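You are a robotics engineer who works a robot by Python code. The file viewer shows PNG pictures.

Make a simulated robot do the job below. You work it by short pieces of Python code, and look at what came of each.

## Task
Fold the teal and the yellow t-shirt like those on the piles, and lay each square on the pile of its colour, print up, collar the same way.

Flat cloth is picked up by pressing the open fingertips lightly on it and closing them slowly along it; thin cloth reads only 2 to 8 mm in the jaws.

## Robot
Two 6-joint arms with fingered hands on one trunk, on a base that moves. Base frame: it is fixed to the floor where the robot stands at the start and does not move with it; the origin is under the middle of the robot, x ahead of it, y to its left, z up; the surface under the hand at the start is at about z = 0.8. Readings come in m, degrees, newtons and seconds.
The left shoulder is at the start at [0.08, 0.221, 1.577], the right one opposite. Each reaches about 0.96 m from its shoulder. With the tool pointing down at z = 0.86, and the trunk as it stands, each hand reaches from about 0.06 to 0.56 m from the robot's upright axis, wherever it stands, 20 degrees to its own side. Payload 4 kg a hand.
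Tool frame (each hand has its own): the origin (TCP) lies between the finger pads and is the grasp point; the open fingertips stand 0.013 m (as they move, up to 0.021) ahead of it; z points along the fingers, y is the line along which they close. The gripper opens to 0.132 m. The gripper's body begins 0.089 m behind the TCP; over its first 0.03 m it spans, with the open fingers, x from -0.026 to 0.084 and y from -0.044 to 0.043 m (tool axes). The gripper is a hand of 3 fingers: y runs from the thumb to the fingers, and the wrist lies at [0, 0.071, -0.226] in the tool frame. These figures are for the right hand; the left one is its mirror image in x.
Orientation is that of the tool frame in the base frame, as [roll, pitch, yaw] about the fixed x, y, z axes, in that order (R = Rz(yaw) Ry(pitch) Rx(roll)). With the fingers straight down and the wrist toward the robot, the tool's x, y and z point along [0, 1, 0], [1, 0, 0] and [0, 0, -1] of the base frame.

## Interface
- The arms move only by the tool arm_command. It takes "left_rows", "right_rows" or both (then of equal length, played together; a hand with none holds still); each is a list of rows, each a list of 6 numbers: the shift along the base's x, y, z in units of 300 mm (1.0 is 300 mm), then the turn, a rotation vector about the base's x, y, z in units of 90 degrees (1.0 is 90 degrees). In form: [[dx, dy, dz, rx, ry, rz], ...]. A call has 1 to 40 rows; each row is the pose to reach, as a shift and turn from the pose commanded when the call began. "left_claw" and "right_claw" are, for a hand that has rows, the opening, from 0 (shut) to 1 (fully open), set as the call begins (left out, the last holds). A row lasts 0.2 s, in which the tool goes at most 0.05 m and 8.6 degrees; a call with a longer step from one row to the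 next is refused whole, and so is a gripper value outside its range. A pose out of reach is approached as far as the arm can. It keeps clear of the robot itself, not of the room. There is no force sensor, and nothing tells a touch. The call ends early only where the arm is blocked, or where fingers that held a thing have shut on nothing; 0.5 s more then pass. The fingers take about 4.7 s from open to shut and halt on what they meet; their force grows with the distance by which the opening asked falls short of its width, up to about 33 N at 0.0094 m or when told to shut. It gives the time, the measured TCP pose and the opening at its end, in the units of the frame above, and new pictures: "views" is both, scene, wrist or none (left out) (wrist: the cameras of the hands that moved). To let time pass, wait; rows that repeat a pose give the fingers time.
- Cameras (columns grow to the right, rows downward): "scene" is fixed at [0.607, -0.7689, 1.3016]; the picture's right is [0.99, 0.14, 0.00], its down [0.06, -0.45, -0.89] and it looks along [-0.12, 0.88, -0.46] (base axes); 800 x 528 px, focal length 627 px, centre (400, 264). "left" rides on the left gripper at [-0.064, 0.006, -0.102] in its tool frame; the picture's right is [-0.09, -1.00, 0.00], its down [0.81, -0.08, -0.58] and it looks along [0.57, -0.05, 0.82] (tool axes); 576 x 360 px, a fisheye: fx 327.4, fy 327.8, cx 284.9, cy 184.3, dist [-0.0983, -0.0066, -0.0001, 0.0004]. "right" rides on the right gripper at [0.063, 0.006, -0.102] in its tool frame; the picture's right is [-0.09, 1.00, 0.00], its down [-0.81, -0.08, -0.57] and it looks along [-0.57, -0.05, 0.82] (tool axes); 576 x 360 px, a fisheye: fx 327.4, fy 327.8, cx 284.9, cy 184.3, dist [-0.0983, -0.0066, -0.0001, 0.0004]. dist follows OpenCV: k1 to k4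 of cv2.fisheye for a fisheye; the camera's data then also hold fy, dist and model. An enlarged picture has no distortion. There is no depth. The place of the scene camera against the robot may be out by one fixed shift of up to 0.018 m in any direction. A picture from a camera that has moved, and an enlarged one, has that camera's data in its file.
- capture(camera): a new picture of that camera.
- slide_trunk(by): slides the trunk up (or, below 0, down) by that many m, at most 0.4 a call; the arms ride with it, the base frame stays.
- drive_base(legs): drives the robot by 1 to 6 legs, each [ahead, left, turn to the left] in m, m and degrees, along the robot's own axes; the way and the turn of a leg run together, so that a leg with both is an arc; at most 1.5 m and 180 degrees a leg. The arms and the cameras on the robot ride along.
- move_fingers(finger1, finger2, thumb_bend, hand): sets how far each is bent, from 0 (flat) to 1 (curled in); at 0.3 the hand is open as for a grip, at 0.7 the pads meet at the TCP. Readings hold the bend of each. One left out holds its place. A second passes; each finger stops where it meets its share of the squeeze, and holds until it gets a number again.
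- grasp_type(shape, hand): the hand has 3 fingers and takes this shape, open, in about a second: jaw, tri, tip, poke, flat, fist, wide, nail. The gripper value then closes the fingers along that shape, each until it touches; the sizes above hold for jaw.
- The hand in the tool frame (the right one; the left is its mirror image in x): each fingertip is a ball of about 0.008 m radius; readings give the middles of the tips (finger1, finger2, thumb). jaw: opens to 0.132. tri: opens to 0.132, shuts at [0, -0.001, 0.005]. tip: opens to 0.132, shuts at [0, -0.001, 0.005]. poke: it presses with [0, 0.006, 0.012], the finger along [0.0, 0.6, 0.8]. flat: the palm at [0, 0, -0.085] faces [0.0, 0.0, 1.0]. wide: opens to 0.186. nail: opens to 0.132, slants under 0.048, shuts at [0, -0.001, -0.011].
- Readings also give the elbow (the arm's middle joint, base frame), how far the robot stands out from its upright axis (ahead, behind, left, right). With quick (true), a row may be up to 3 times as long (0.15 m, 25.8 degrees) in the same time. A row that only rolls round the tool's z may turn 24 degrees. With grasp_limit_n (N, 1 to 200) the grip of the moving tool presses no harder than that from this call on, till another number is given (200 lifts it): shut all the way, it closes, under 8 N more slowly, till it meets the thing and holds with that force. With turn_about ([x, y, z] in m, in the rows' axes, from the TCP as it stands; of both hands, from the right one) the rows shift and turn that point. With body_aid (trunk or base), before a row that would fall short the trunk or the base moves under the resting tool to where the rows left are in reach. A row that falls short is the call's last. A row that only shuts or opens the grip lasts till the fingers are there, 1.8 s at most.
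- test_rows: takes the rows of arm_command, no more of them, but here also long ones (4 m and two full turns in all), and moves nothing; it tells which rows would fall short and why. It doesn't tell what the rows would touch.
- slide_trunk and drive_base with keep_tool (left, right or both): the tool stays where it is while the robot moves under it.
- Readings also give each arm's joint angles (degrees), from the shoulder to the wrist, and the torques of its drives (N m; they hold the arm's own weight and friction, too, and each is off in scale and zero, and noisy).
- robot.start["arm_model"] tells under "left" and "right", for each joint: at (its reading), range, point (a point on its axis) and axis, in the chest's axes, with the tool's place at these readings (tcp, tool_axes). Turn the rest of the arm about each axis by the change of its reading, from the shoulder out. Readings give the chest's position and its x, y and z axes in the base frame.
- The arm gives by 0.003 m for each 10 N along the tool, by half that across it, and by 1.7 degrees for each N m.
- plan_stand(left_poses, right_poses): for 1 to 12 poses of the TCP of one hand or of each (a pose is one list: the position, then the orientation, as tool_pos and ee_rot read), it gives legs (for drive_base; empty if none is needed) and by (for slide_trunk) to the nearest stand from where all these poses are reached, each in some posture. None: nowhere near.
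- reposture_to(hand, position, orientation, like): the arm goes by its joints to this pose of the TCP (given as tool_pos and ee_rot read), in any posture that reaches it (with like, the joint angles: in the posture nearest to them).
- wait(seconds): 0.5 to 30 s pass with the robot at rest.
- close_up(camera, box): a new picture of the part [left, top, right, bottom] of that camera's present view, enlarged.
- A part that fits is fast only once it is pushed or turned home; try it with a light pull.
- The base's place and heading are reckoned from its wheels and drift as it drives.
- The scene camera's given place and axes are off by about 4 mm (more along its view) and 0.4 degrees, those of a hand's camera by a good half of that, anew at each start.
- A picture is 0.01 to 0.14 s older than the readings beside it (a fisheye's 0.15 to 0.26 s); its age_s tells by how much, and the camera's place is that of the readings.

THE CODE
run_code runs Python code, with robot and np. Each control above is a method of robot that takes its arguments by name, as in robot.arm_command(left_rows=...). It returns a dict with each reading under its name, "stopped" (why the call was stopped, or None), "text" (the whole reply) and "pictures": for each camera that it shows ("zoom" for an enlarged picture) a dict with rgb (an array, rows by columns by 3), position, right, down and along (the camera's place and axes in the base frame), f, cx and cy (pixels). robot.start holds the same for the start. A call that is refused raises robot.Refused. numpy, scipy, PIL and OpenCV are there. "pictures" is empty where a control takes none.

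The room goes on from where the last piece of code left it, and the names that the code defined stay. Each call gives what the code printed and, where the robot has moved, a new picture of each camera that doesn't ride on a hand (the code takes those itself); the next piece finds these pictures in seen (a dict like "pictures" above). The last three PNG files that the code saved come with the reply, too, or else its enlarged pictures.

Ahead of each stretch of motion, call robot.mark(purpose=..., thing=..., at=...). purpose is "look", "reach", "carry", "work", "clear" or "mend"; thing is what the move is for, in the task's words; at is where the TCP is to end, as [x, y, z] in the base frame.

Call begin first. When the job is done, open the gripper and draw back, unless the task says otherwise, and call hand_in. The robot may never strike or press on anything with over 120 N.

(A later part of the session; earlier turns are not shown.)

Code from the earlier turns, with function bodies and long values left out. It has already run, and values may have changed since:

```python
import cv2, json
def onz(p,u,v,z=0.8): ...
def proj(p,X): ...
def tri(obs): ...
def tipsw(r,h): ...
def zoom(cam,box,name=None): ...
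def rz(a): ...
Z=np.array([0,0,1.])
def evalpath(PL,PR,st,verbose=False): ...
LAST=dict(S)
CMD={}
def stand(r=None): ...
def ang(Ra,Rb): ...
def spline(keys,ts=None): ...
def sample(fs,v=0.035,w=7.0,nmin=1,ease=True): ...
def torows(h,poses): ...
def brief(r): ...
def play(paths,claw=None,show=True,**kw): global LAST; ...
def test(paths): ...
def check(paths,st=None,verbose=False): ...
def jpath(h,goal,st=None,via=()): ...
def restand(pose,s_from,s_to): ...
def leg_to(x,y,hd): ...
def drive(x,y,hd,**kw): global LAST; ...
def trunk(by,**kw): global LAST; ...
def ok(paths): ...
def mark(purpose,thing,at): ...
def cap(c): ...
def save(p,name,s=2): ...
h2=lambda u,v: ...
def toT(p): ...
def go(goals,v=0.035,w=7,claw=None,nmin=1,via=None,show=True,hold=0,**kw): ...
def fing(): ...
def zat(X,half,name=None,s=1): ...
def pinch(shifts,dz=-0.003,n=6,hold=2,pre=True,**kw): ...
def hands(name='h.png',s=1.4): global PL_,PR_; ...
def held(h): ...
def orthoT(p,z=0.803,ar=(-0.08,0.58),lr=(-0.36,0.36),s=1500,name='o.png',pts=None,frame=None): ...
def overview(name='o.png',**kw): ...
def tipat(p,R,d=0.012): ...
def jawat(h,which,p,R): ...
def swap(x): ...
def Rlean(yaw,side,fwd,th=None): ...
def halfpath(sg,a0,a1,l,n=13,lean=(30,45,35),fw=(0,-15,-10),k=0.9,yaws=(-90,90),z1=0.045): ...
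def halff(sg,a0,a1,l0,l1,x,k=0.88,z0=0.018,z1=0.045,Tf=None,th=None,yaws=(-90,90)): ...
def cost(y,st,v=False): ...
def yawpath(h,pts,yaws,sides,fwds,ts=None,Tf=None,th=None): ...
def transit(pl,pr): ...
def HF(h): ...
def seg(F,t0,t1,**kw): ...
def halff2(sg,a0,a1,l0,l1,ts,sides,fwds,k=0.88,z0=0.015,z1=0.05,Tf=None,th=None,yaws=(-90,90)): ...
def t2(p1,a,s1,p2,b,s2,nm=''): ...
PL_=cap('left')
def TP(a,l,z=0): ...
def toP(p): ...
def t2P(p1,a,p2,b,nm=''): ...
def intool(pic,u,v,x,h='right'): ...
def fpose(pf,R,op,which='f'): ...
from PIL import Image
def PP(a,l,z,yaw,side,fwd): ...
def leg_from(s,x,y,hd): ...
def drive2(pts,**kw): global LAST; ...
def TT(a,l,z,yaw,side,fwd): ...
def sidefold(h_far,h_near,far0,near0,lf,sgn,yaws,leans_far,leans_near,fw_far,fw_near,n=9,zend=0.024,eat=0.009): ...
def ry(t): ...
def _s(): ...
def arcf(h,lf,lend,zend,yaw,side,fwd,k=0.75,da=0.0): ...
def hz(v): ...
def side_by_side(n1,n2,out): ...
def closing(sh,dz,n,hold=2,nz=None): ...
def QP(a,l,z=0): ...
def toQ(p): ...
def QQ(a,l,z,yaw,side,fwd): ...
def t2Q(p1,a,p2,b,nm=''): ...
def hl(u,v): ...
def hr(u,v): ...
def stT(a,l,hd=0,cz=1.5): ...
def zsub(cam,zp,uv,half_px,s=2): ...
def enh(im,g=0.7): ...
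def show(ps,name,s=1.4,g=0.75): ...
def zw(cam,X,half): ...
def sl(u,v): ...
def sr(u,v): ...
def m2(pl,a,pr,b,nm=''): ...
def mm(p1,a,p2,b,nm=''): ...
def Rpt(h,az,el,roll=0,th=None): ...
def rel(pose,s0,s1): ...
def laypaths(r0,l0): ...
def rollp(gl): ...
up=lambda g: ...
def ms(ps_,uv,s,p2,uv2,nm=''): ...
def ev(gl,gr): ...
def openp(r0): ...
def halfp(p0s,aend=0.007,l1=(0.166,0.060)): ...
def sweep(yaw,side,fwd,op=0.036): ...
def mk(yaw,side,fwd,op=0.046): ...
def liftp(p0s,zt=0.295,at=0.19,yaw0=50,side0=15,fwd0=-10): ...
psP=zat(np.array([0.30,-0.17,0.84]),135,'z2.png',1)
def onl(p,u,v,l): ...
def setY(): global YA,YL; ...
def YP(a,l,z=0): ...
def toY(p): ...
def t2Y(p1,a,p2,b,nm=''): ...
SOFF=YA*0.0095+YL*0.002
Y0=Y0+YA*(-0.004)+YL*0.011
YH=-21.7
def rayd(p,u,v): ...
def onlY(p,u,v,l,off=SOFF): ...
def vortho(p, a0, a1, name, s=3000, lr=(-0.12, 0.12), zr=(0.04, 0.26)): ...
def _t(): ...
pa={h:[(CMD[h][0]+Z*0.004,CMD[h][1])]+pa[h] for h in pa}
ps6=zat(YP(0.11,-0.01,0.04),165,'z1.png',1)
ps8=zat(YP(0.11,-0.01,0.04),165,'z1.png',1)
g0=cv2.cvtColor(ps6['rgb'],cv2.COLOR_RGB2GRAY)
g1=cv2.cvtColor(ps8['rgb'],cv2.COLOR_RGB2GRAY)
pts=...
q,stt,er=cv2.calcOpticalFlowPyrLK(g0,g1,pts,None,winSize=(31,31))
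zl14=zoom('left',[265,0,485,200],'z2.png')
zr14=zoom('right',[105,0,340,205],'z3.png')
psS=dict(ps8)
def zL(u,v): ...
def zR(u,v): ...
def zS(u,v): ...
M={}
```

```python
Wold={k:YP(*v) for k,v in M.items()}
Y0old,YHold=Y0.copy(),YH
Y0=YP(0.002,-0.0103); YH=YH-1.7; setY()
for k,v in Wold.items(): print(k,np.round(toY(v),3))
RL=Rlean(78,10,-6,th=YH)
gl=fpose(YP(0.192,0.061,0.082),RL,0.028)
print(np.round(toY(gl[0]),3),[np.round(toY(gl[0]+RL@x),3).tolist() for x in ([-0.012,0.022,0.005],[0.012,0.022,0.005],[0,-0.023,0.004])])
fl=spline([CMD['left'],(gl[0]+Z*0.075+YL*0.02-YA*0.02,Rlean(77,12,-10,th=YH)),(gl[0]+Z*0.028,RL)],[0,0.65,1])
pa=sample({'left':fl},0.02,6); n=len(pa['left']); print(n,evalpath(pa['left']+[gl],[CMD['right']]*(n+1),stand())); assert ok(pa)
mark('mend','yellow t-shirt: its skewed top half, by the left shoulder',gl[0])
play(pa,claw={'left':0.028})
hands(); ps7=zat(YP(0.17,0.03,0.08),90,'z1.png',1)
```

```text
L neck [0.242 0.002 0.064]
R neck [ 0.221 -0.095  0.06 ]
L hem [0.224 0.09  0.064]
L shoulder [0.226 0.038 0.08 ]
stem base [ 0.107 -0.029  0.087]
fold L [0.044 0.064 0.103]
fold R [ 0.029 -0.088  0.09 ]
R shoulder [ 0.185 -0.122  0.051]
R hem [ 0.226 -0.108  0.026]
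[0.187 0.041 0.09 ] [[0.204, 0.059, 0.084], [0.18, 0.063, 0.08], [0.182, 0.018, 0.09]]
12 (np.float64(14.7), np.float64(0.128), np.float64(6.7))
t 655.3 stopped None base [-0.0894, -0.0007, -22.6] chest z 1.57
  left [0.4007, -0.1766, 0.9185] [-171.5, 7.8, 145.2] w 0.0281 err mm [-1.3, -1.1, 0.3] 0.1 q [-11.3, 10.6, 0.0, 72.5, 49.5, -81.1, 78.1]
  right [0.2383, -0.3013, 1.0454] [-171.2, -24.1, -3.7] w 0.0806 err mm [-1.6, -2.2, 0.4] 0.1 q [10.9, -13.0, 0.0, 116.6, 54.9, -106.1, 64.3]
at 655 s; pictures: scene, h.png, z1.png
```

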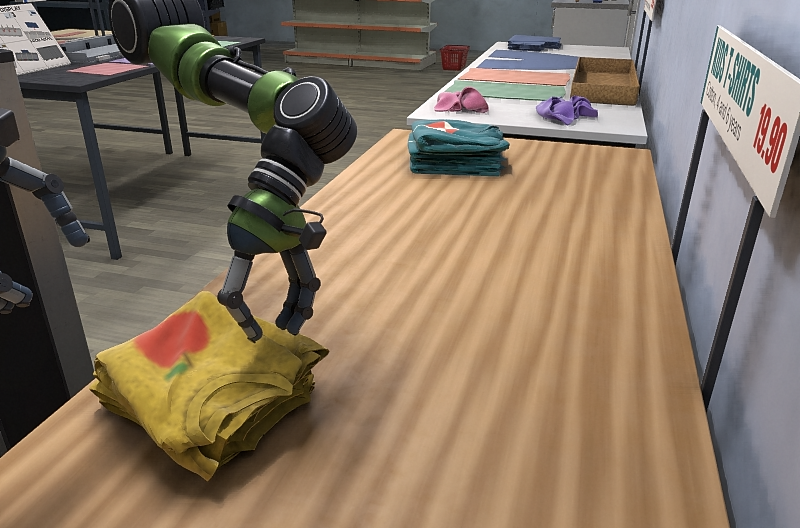

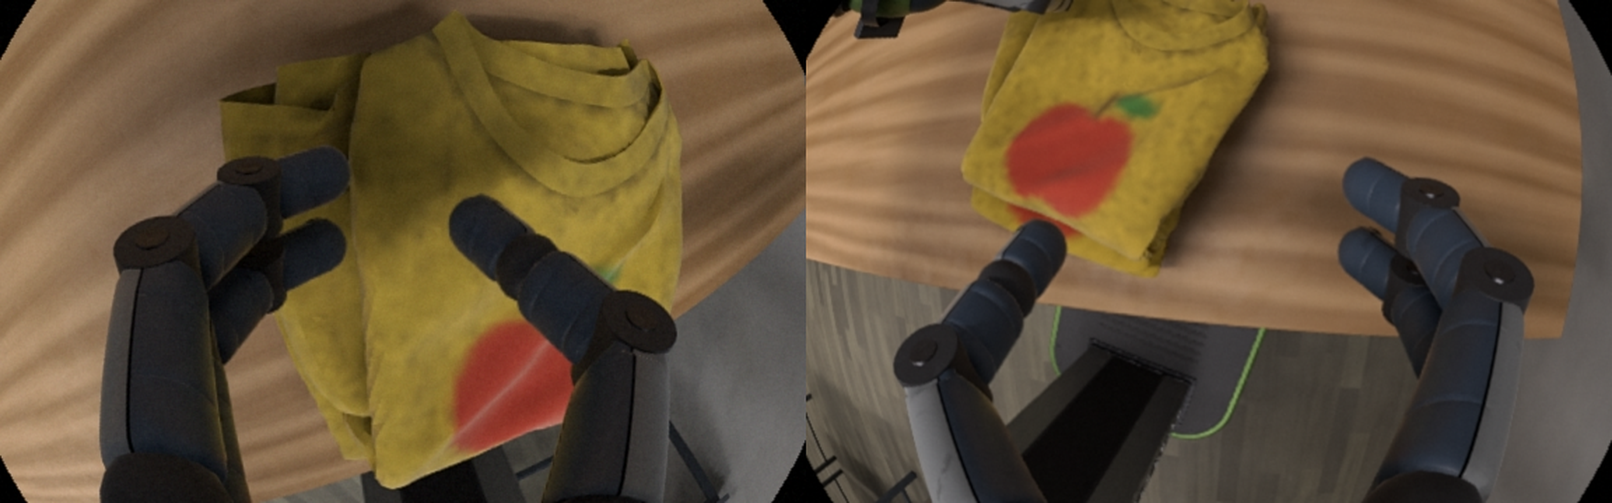

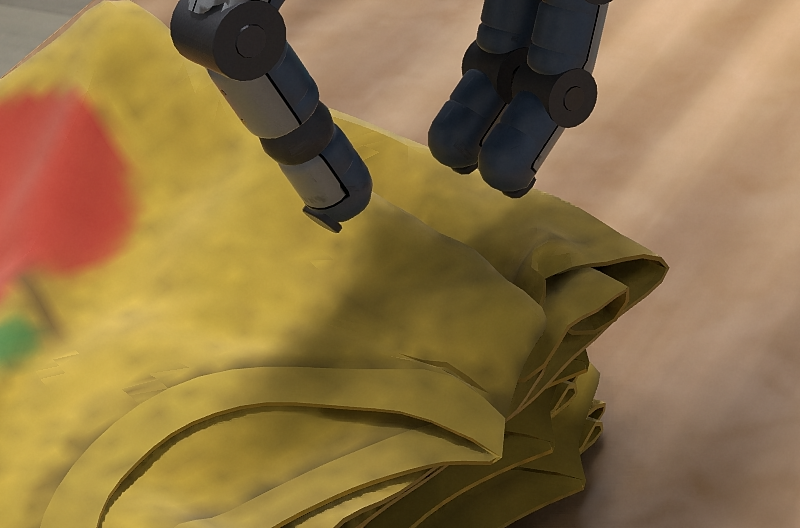

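```python
psS=dict(ps7); psS['position']=np.array(ps7['position'])+SOFF
print('tips predicted',[np.round(proj(psS,x),0).tolist() for x in tipsw(LAST,'left')])
zl15=zoom('left',[140,0,400,200],'z2.png'); save(zl15,'z2.png',1.5)
for nm,s_,l_,l0 in (('L neck',(502,456),(456,12),(260,9)),('L hem',(666,264),(220,99),(45,113)),('hem inner',(628,288),(277,66),(105,66)),('L shoulder',(544,315),(365,60),(192,48)),('front neck low',(200,420),(590,163),(420,162))):
    X,e=tri([(psS,*s_),(PL_,*hl(*l_))]); X2,e2=tri([(zl14,*zL(*l0)),(PL_,*hl(*l_))]); print(nm,np.round(toY(X),3),e,np.round(toY(X2),3),e2)
orthoT(PL_,z=0.88,ar=(0.1,0.26),lr=(-0.04,0.12),s=3500,name='o1.png',frame=(Y0,YA,YL),pts=[gl[0]+RL@x for x in ([-0.012,0.022,0.005],[0.012,0.022,0.005],[0,-0.023,0.004])])
orthoT(psS,z=0.88,ar=(0.1,0.26),lr=(-0.04,0.12),s=3500,name='o2.png',frame=(Y0,YA,YL))
orthoT(zl14,z=0.88,ar=(0.1,0.26),lr=(-0.04,0.12),s=3500,name='o3.png',frame=(Y0,YA,YL))
side_by_side('o1.png','o2.png','oo.png'); side_by_side('oo.png','o3.png','ooo.png'); save(zl15,'z2.png',1.5)
```

```text
tips predicted [[520.0, 145.0], [466.0, 123.0], [351.0, 176.0]]
L neck [0.242 0.001 0.064] [0.002 0.002] [0.244 0.004 0.07 ] [0.0007 0.0007]
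L hem [0.225 0.09  0.063] [0.0016 0.0016] [0.227 0.091 0.067] [0.0007 0.0007]
hem inner [0.232 0.066 0.072] [0.002 0.002] [0.234 0.068 0.074] [0.001 0.001]
L shoulder [0.228 0.037 0.079] [0.0024 0.0024] [0.23  0.039 0.083] [0.0006 0.0006]
front neck low [ 0.182 -0.043  0.08 ] [0.0003 0.0003] [ 0.181 -0.046  0.076] [0.0003 0.0003]
at 655 s; pictures: oo.png, ooo.png, z2.png
```

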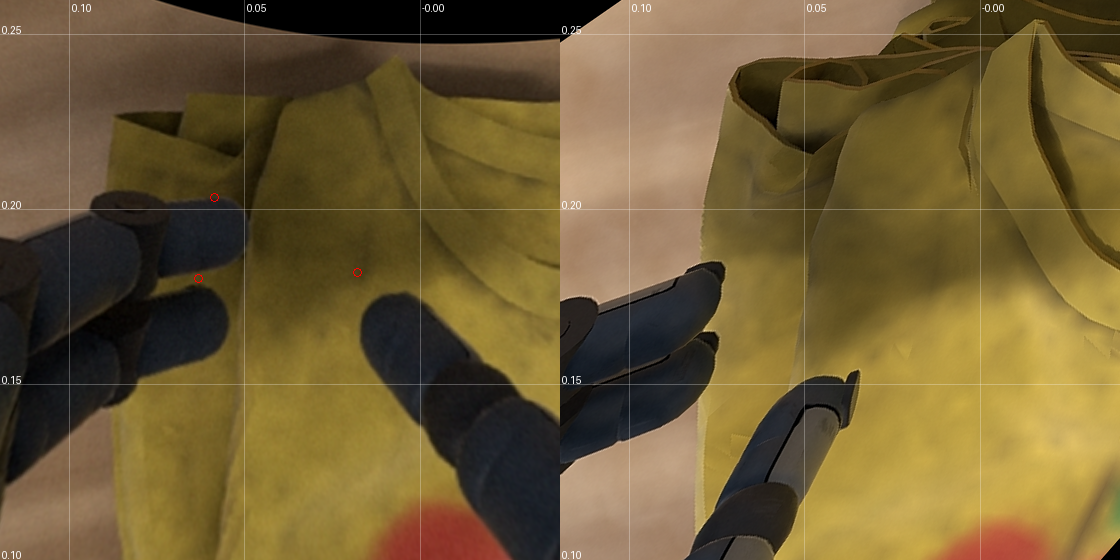

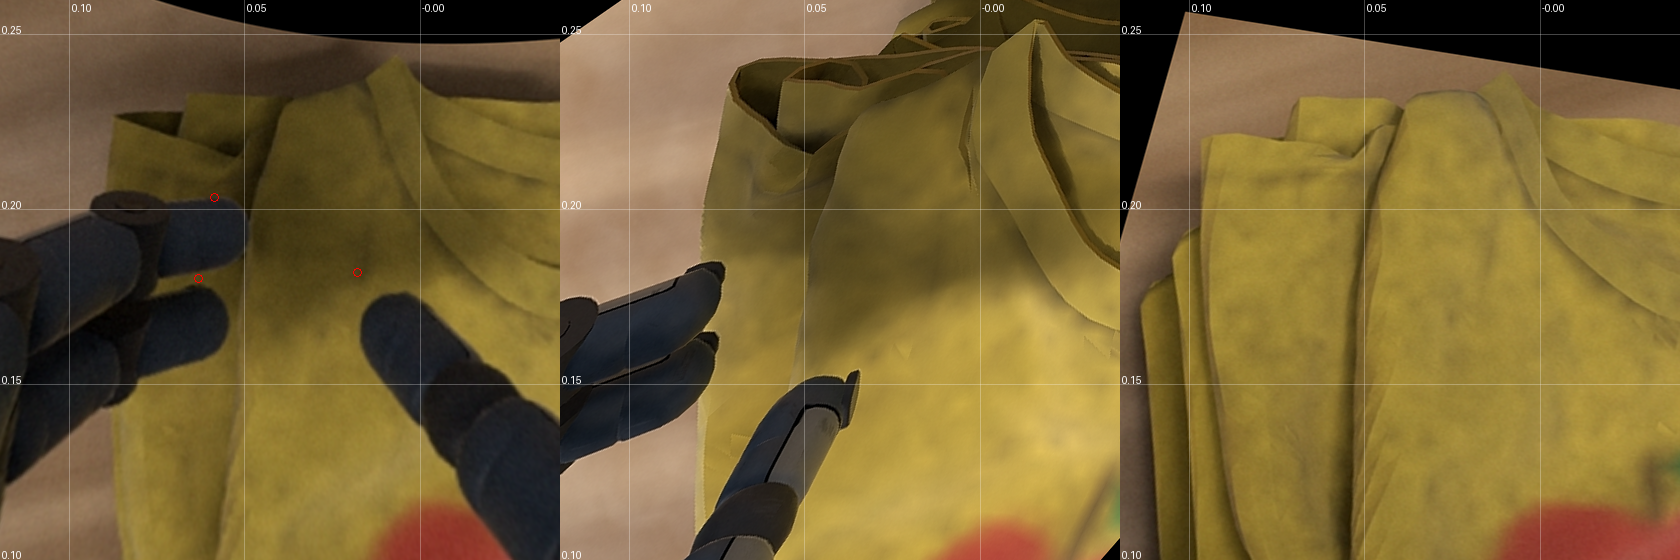

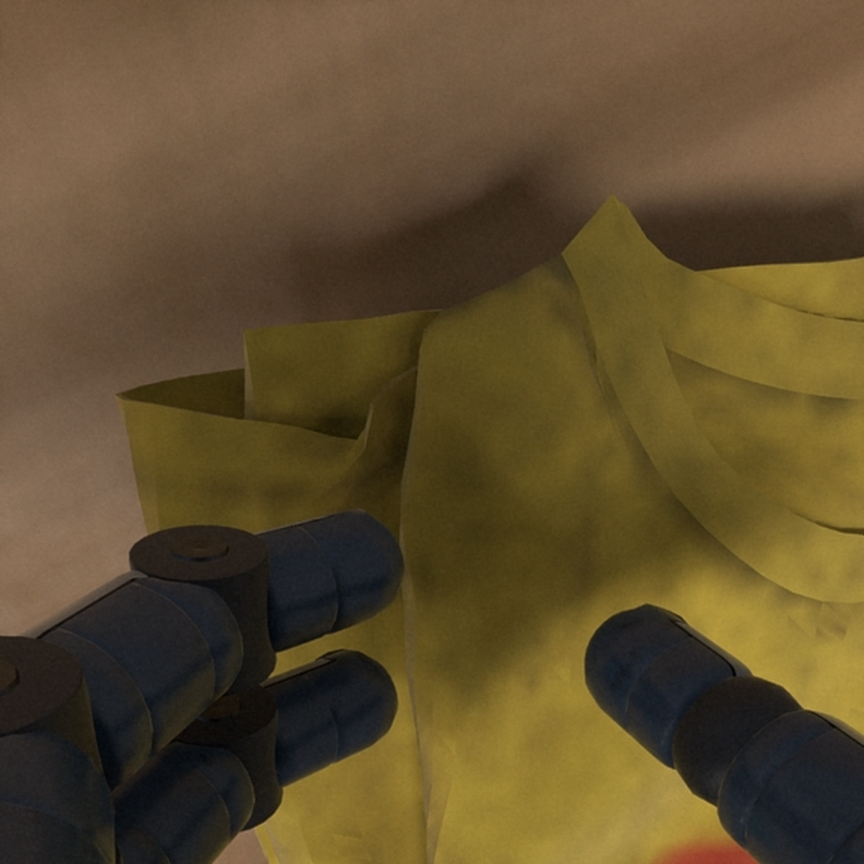

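```python
RL=Rlean(78,4,-3,th=YH)
gl=fpose(YP(0.190,0.062,0.0805),RL,0.028)
print([np.round(toY(gl[0]+RL@x),3).tolist() for x in ([-0.012,0.022,0.005],[0.012,0.022,0.005],[0,-0.023,0.004])],evalpath([gl],[CMD['right']],stand()))
go({'left':gl},v=0.012,show=False)
print([np.round(toY(x),4).tolist() for x in tipsw(LAST,'left')])
closing({'left':hz(RL[:,1])*0.007},-0.001,6,hold=2)
print(held('left'),[np.round(toY(x),4).tolist() for x in tipsw(LAST,'left')])
hands(); ps7=zat(YP(0.15,0.02,0.08),120,'z1.png',1)
```

```text
[[0.202, 0.06, 0.081], [0.178, 0.064, 0.08], [0.181, 0.018, 0.084]] (np.float64(29.7), np.float64(0.121), 0)
[[0.2007, 0.0577, 0.082], [0.1769, 0.0633, 0.0801], [0.1796, 0.0168, 0.0846]]
t 658.8 stopped None base [-0.0894, -0.0007, -22.6] chest z 1.57
  left [0.4031, -0.1704, 0.8865] [-176.6, 3.6, 144.7] w 0.0 err mm [-1.6, -1.5, 0.8] 0.2 q [-12.9, 14.3, 0.0, 63.8, 44.5, -78.7, 79.1]
  right [0.2383, -0.3015, 1.0454] [-171.2, -24.1, -3.7] w 0.0806 err mm [-1.6, -2.4, 0.4] 0.1 q [10.9, -13.0, 0.0, 116.6, 54.9, -106.1, 64.3]
0.0187 [[0.1992, 0.0475, 0.0811], [0.1754, 0.0535, 0.0804], [0.1834, 0.0322, 0.082]]
at 659 s; pictures: scene, h.png, z1.png
```

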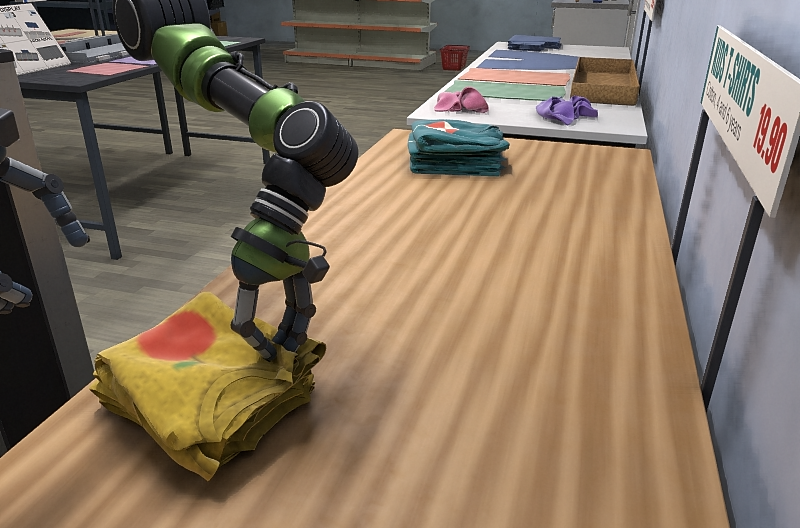

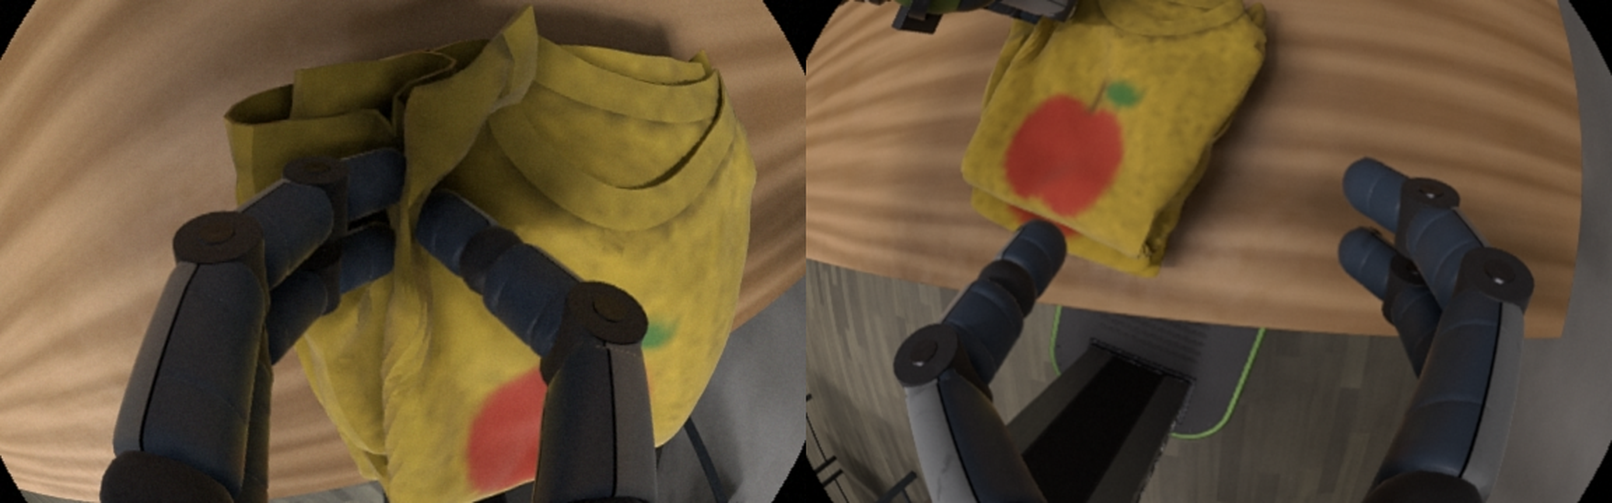

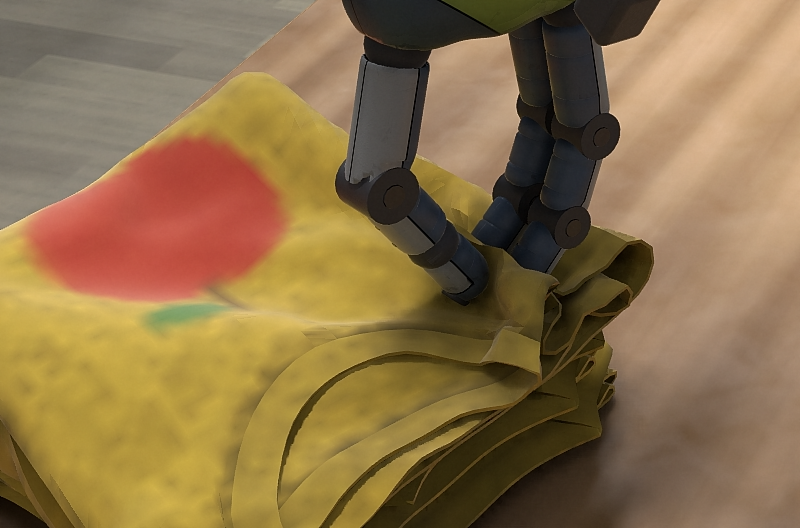

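```python
p,R=CMD['left']; print(np.round(toY(p),3))
mark('mend','yellow t-shirt: draw its top half square',YP(0.165,0.078,0.088))
go({'left':(p+Z*0.022+YL*0.012-YA*0.008,Rlean(82,7,-3,th=YH))},v=0.008,via={'left':[(p+Z*0.012+YL*0.002-YA*0.001,R)]})
print(held('left'),[np.round(toY(x),4).tolist() for x in tipsw(LAST,'left')])
hands(); ps7=zat(YP(0.12,0.0,0.07),150,'z1.png',1)
```

```text
[0.187 0.048 0.086]
t 660.7 stopped None base [-0.0894, -0.0007, -22.6] chest z 1.57
  left [0.4012, -0.1561, 0.908] [-173.5, 3.9, 148.7] w 0.0 err mm [-0.9, -1.4, 0.3] 0.1 q [-10.1, 10.4, 0.0, 71.9, 47.2, -80.9, 82.4]
  right [0.2386, -0.3014, 1.0453] [-171.2, -24.1, -3.7] w 0.0806 err mm [-1.3, -2.3, 0.3] 0.1 q [10.9, -13.0, 0.0, 116.6, 54.9, -106.1, 64.3]
0.0187 [[0.1916, 0.0604, 0.1025], [0.1675, 0.0649, 0.1016], [0.1769, 0.0443, 0.1043]]
at 661 s; pictures: scene, h.png, z1.png
```

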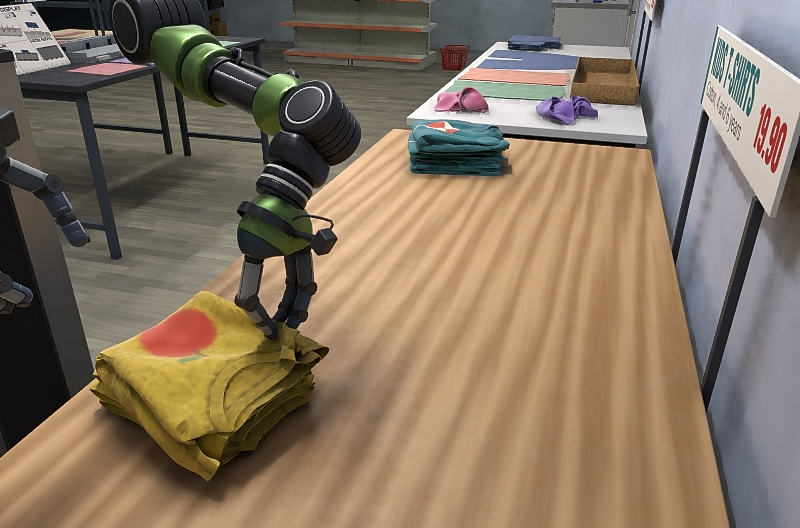

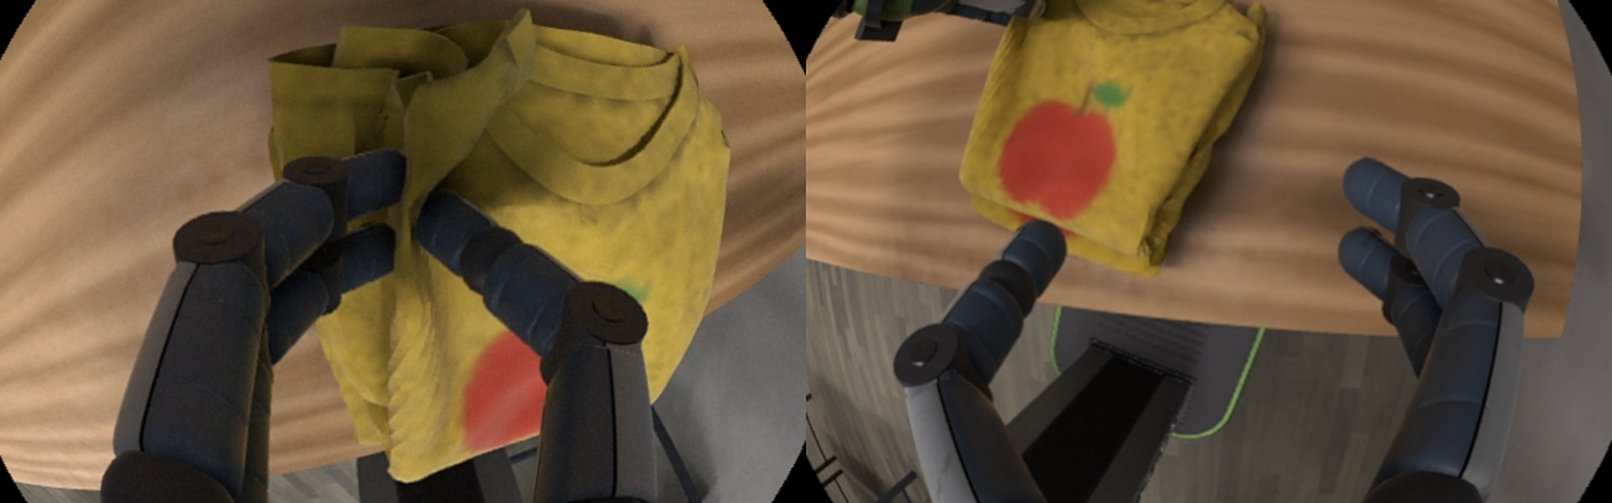

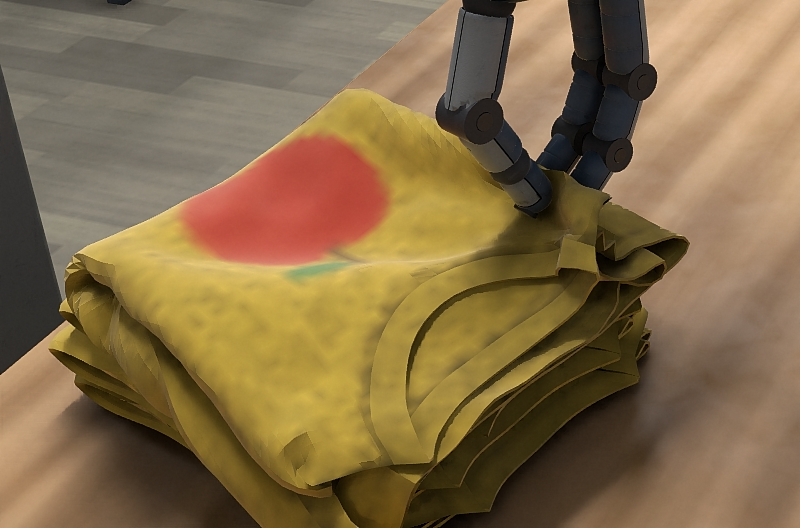

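```python
SOFF=SOFF+Z*0.004
def sS(p):
    q=dict(p); q['position']=np.array(p['position'])+SOFF; return q
ps8=zat(YP(0.11,0.0,0.04),165,'z1.png',1); psS=sS(ps8)
zl14=zoom('left',[170,0,540,360],'z2.png'); zr14=zoom('right',[100,0,335,205],'z3.png')
save(zl14,'z2.png',1.3); save(zr14,'z3.png',1.3); side_by_side('z2.png','z3.png','zz.png')
pile=[YP(a,l,0.08) for a,l in ((0,0.086),(0,-0.086),(0.192,0.088),(0.192,-0.088),(0.224,0.05),(0.224,-0.05))]
orthoT(PL_,z=0.88,ar=(-0.04,0.26),lr=(-0.16,0.14),s=2000,name='o1.png',frame=(Y0,YA,YL),pts=pile)
orthoT(zr14,z=0.88,ar=(-0.04,0.26),lr=(-0.16,0.14),s=2000,name='o2.png',frame=(Y0,YA,YL),pts=pile)
orthoT(psS,z=0.88,ar=(-0.04,0.26),lr=(-0.16,0.14),s=2000,name='o3.png',frame=(Y0,YA,YL),pts=pile)
side_by_side('o1.png','o2.png','oo.png'); side_by_side('oo.png','o3.png','ooo.png')
Image.open('ooo.png').save('oo2.png'); Image.open('zz.png').save('zz2.png'); save(ps8,'z12.png',1.6)
```

```text
at 661 s; pictures: oo2.png, zz2.png, z12.png
```

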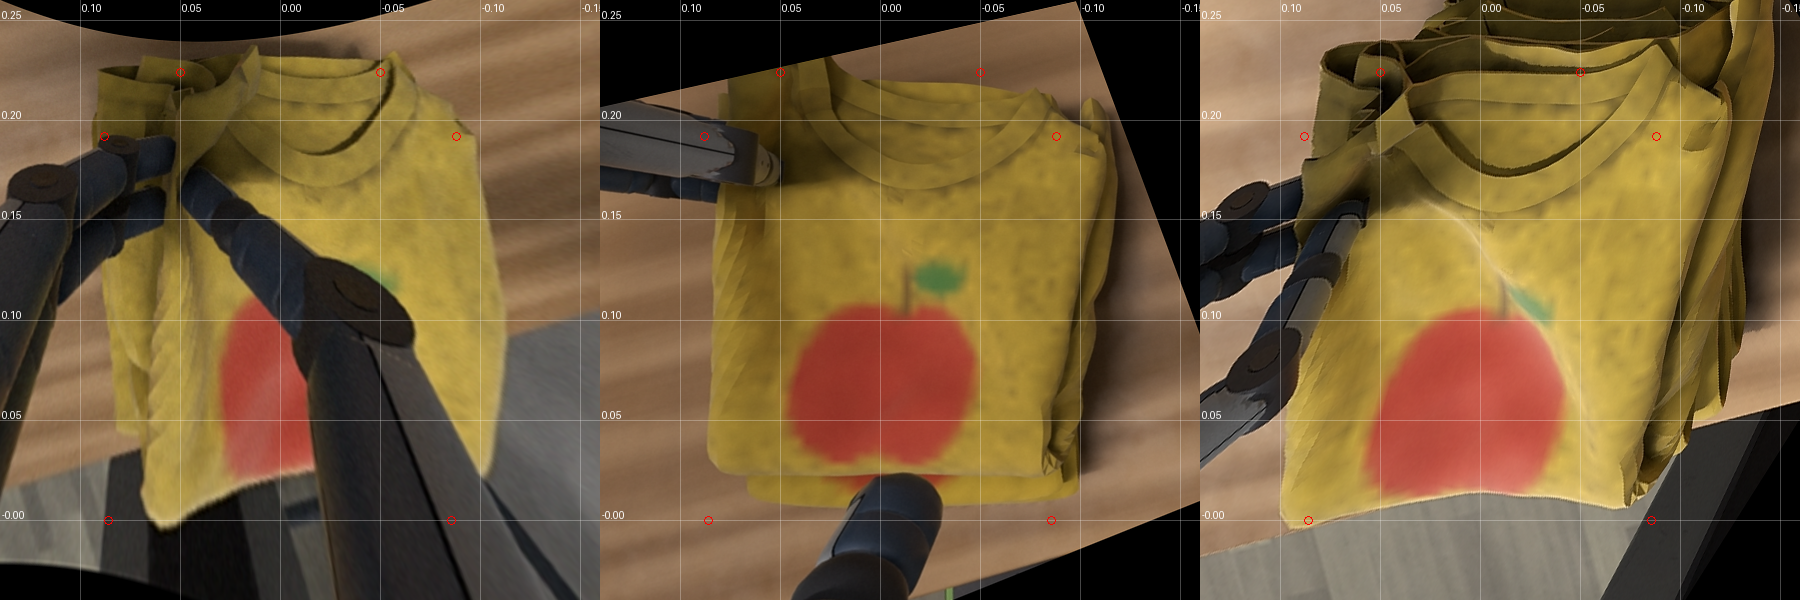

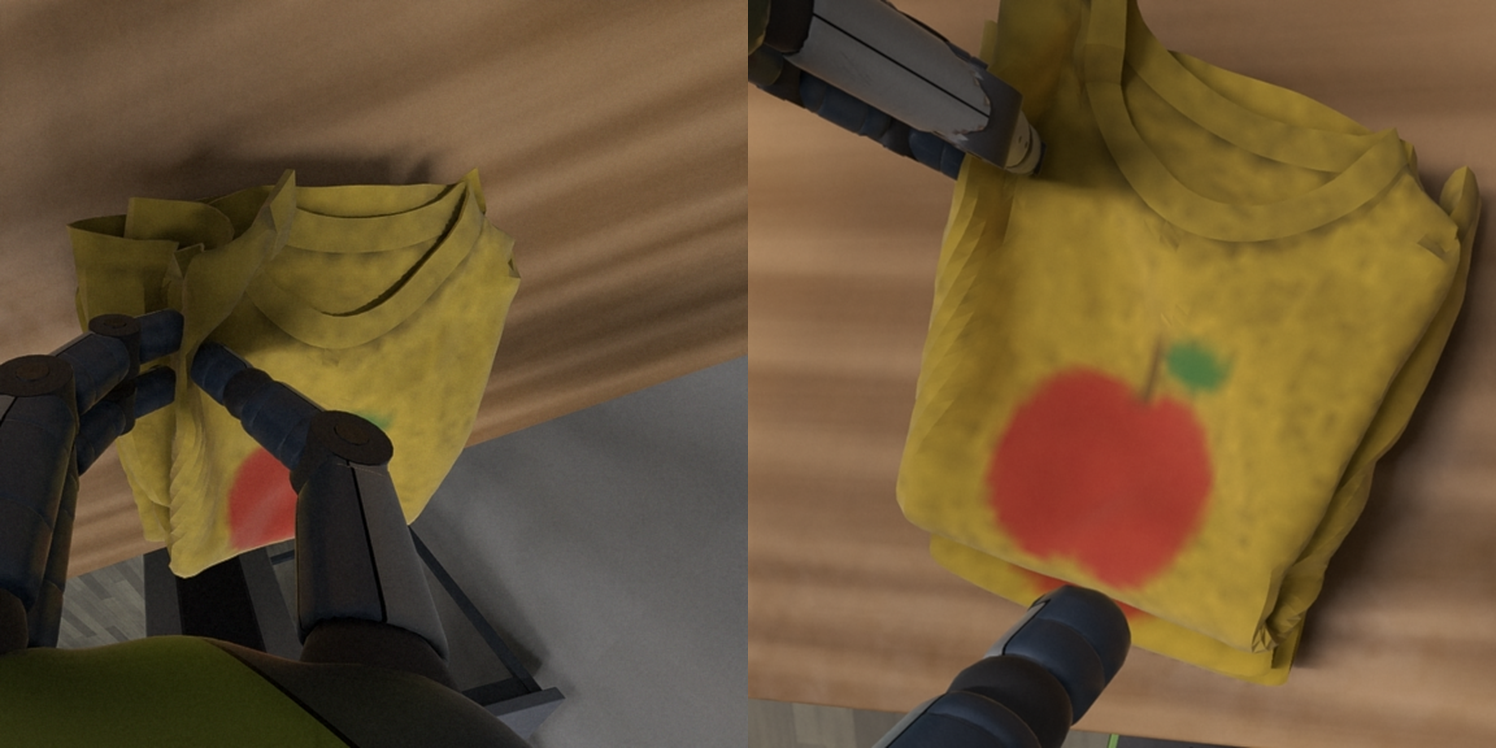

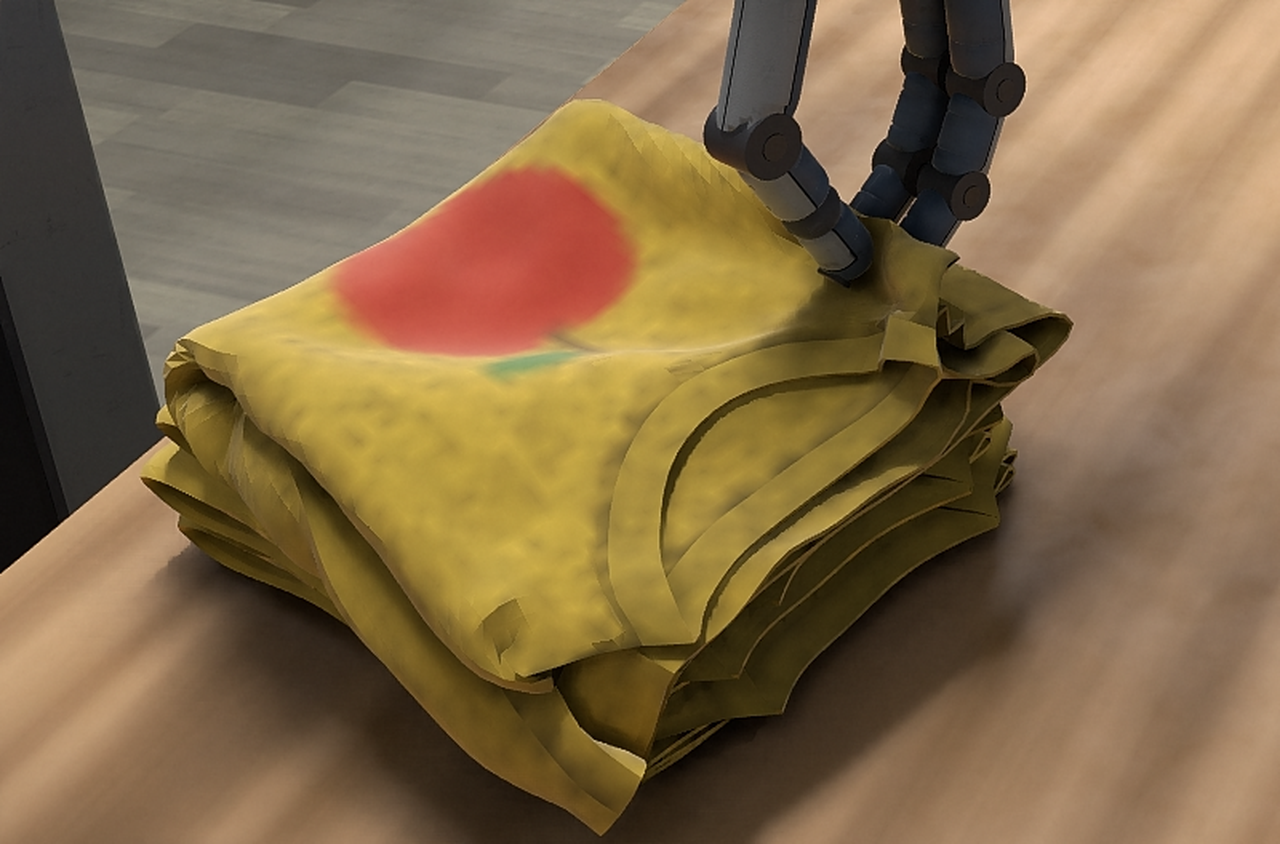

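```python
RR=Rlean(0,-8,-30,th=YH)
gr=fpose(YP(0.013,-0.035,0.068),RR,0.04,'t')
print(np.round(toY(gr[0]),3),[np.round(toY(gr[0]+RR@x),3).tolist() for x in ([-0.012,0.028,0.005],[0.012,0.028,0.005],[0,-0.029,0.004])])
fr=spline([CMD['right'],(gr[0]+Z*0.085-YL*0.04-YA*0.005,Rlean(-22,-13,-28,th=YH)),(gr[0]+Z*0.022-YA*0.006,RR)],[0,0.6,1])
pa=sample({'right':fr},0.02,6.5); n=len(pa['right']); print(n,evalpath([CMD['left']]*(n+1),pa['right']+[gr],stand())); assert ok(pa)
mark('mend','yellow t-shirt: its folded end',gr[0])
play(pa,claw={'right':0.04})
hands(); ps7=zat(YP(0.05,-0.03,0.08),120,'z1.png',1)
```

```text
[ 0.036 -0.037  0.086] [[0.063, -0.049, 0.094], [0.062, -0.025, 0.097], [0.013, -0.035, 0.068]]
13 (np.float64(27.3), np.float64(0.103), np.float64(4.9))
t 663.8 stopped None base [-0.0894, -0.0007, -22.6] chest z 1.57
  left [0.4011, -0.1559, 0.9081] [-173.6, 3.9, 148.8] w 0.0 err mm [-1.0, -1.2, 0.4] 0.1 q [-10.2, 10.4, 0.0, 72.0, 47.1, -80.8, 82.6]
  right [0.2262, -0.1858, 0.909] [149.6, -7.5, 68.4] w 0.0399 err mm [-1.4, -1.7, 1.1] 0.4 q [-31.7, -16.4, 0.0, 102.4, 11.3, -90.4, 29.8]
at 664 s; pictures: scene, h.png, z1.png
```

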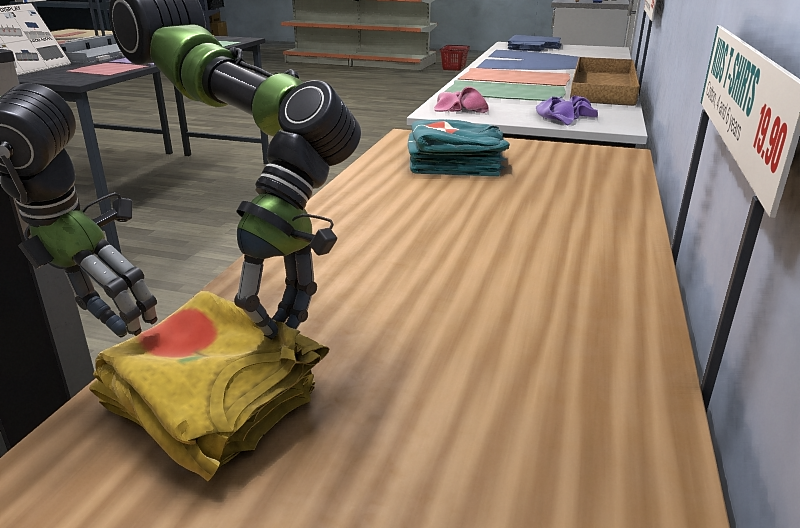

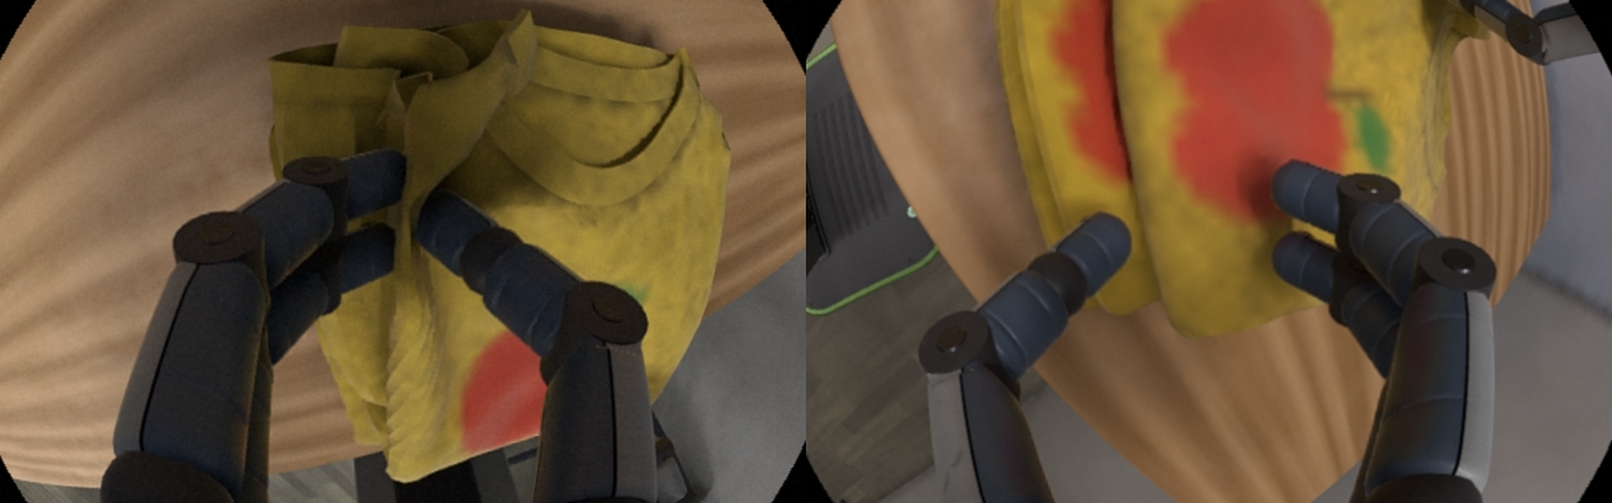

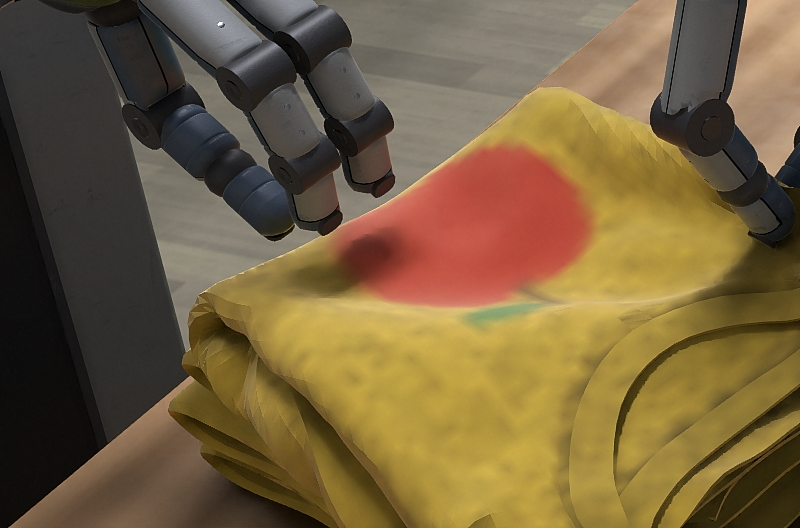

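```python
for nm,uv,z in (('roll nose',(1121,150),0.87),('roll nose',(1140,230),0.87),('pile apple notch',(1073,95),0.855),('pile edge',(1040,140),0.848),('pile edge',(1070,230),0.848)):
    print(nm,np.round(toY(onz(PR_,*hr(*uv),z)),3))
X,e=tri([(PR_,*hr(1186,103)),(zr14,*zR(1068,553))]); print('packet apple notch',np.round(toY(X),3),e)
X,e=tri([(PR_,*hr(1330,94)),(zr14,*zR(1147,402))]); print('stem base',np.round(toY(X),3),e)
print(np.round(toY(PR_['position']),3),[np.round(toY(x),4).tolist() for x in tipsw(LAST,'right')])
```

```text
roll nose [ 0.023 -0.02   0.07 ]
roll nose [ 0.024 -0.049  0.07 ]
pile apple notch [0.014 0.001 0.055]
pile edge [ 0.001 -0.013  0.048]
pile edge [ 0.004 -0.049  0.048]
packet apple notch [ 0.038 -0.005  0.094] [0.0017 0.0017]
stem base [ 0.103 -0.014  0.082] [0.0005 0.0005]
[-0.019  0.011  0.207] [[0.0551, -0.0273, 0.1196], [0.0572, -0.0506, 0.1175], [0.0074, -0.0373, 0.0911]]
at 664 s; pictures: none, as the robot has not moved
```

```python
go({'right':gr},v=0.011,show=False)
print([np.round(toY(x),4).tolist() for x in tipsw(LAST,'right')])
closing({'right':YA*0.001},-0.007,8,hold=2)
print(held('right'),[np.round(toY(x),4).tolist() for x in tipsw(LAST,'right')])
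hands(); ps7=zat(YP(0.11,0.0,0.04),165,'z1.png',1)
```

```text
[[0.0611, -0.0273, 0.0979], [0.0631, -0.0505, 0.0958], [0.0137, -0.0374, 0.0709]]
t 669.1 stopped None base [-0.0894, -0.0007, -22.6] chest z 1.5701
  left [0.4007, -0.1559, 0.9083] [-173.6, 3.9, 148.8] w 0.0 err mm [-1.4, -1.2, 0.6] 0.1 q [-10.2, 10.4, 0.0, 71.8, 47.1, -80.8, 82.5]
  right [0.2326, -0.1887, 0.8813] [149.4, -7.6, 68.5] w 0.0 err mm [-1.4, -1.8, 2.4] 0.5 q [-30.9, -14.6, 0.0, 96.1, 11.2, -86.1, 28.1]
0.0128 [[0.0449, -0.0261, 0.0812], [0.0479, -0.0506, 0.0799], [0.0346, -0.0385, 0.0754]]
at 670 s; pictures: scene, h.png, z1.png
```

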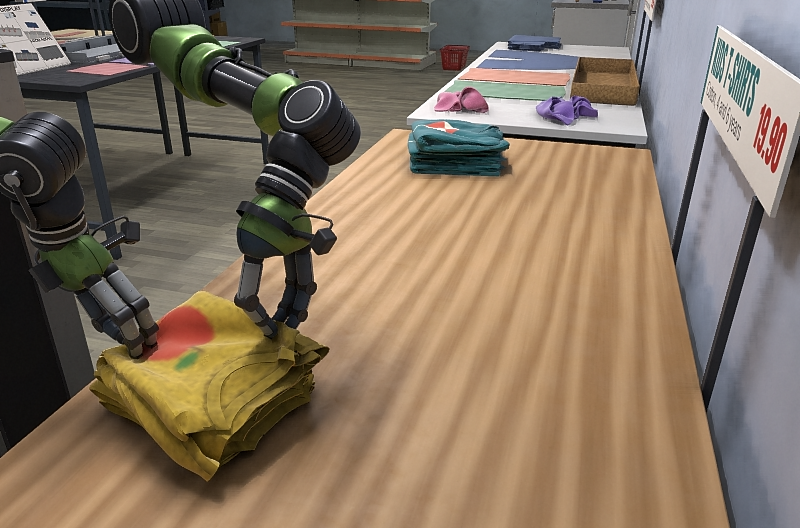

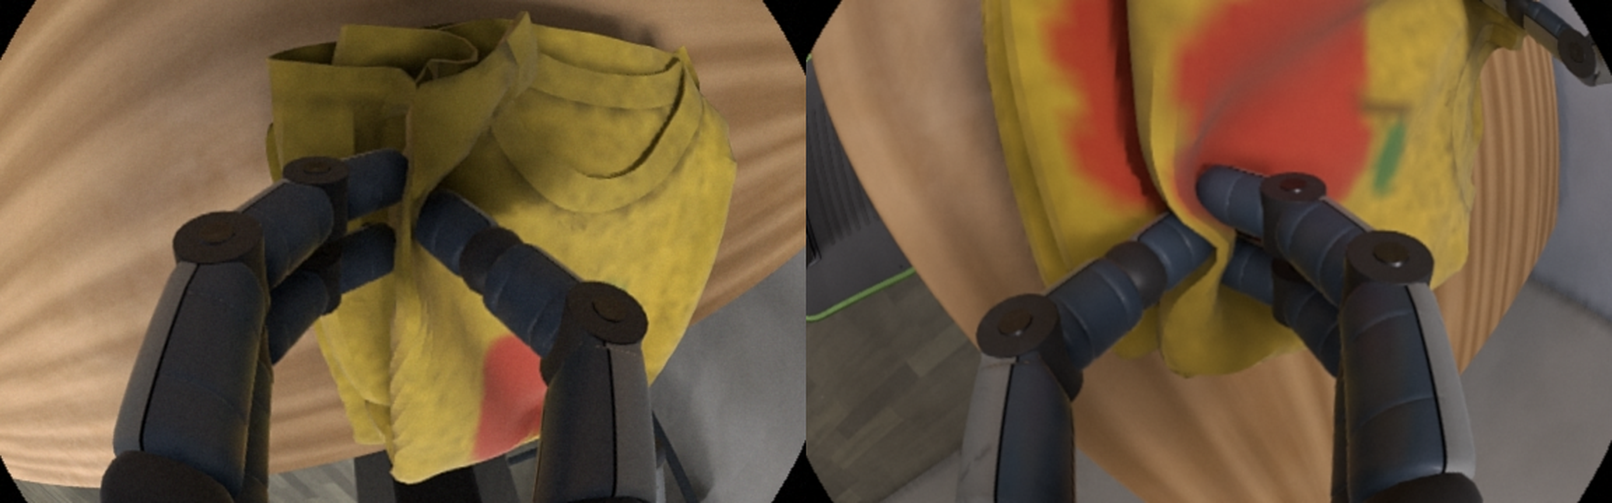

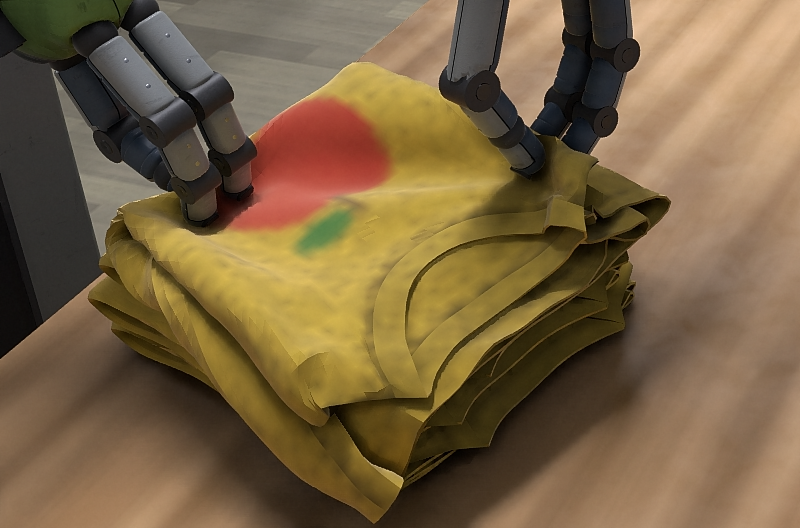

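```python
pl,Rl=CMD['left']; pr,Rr=CMD['right']
mark('mend','yellow t-shirt: slide it square on the pile',pr-YA*0.025+YL*0.014)
go({'left':(pl-YA*0.020+YL*0.018-Z*0.008,Rlean(88,9,-3,th=YH)),'right':(pr-YA*0.025+YL*0.014,Rr)},v=0.006,w=3)
print(held('left'),held('right'))
hands(); ps8=zat(YP(0.11,0.0,0.04),165,'z1.png',1); save(ps8,'z1.png',1.4)
```

```text
t 671.7 stopped None base [-0.0894, -0.0007, -22.6] chest z 1.57
  left [0.3898, -0.1316, 0.9004] [-171.2, 3.3, 154.8] w 0.0 err mm [-1.1, -1.3, 0.7] 0.1 q [-7.2, 5.8, 0.0, 75.7, 49.6, -78.8, 84.0]
  right [0.2161, -0.1663, 0.8806] [149.3, -7.5, 68.3] w 0.0 err mm [-0.5, -2.2, 1.7] 0.7 q [-36.4, -16.4, 0.0, 97.5, 11.5, -84.4, 33.4]
0.0187 0.0128
at 672 s; pictures: scene, h.png, z1.png
```

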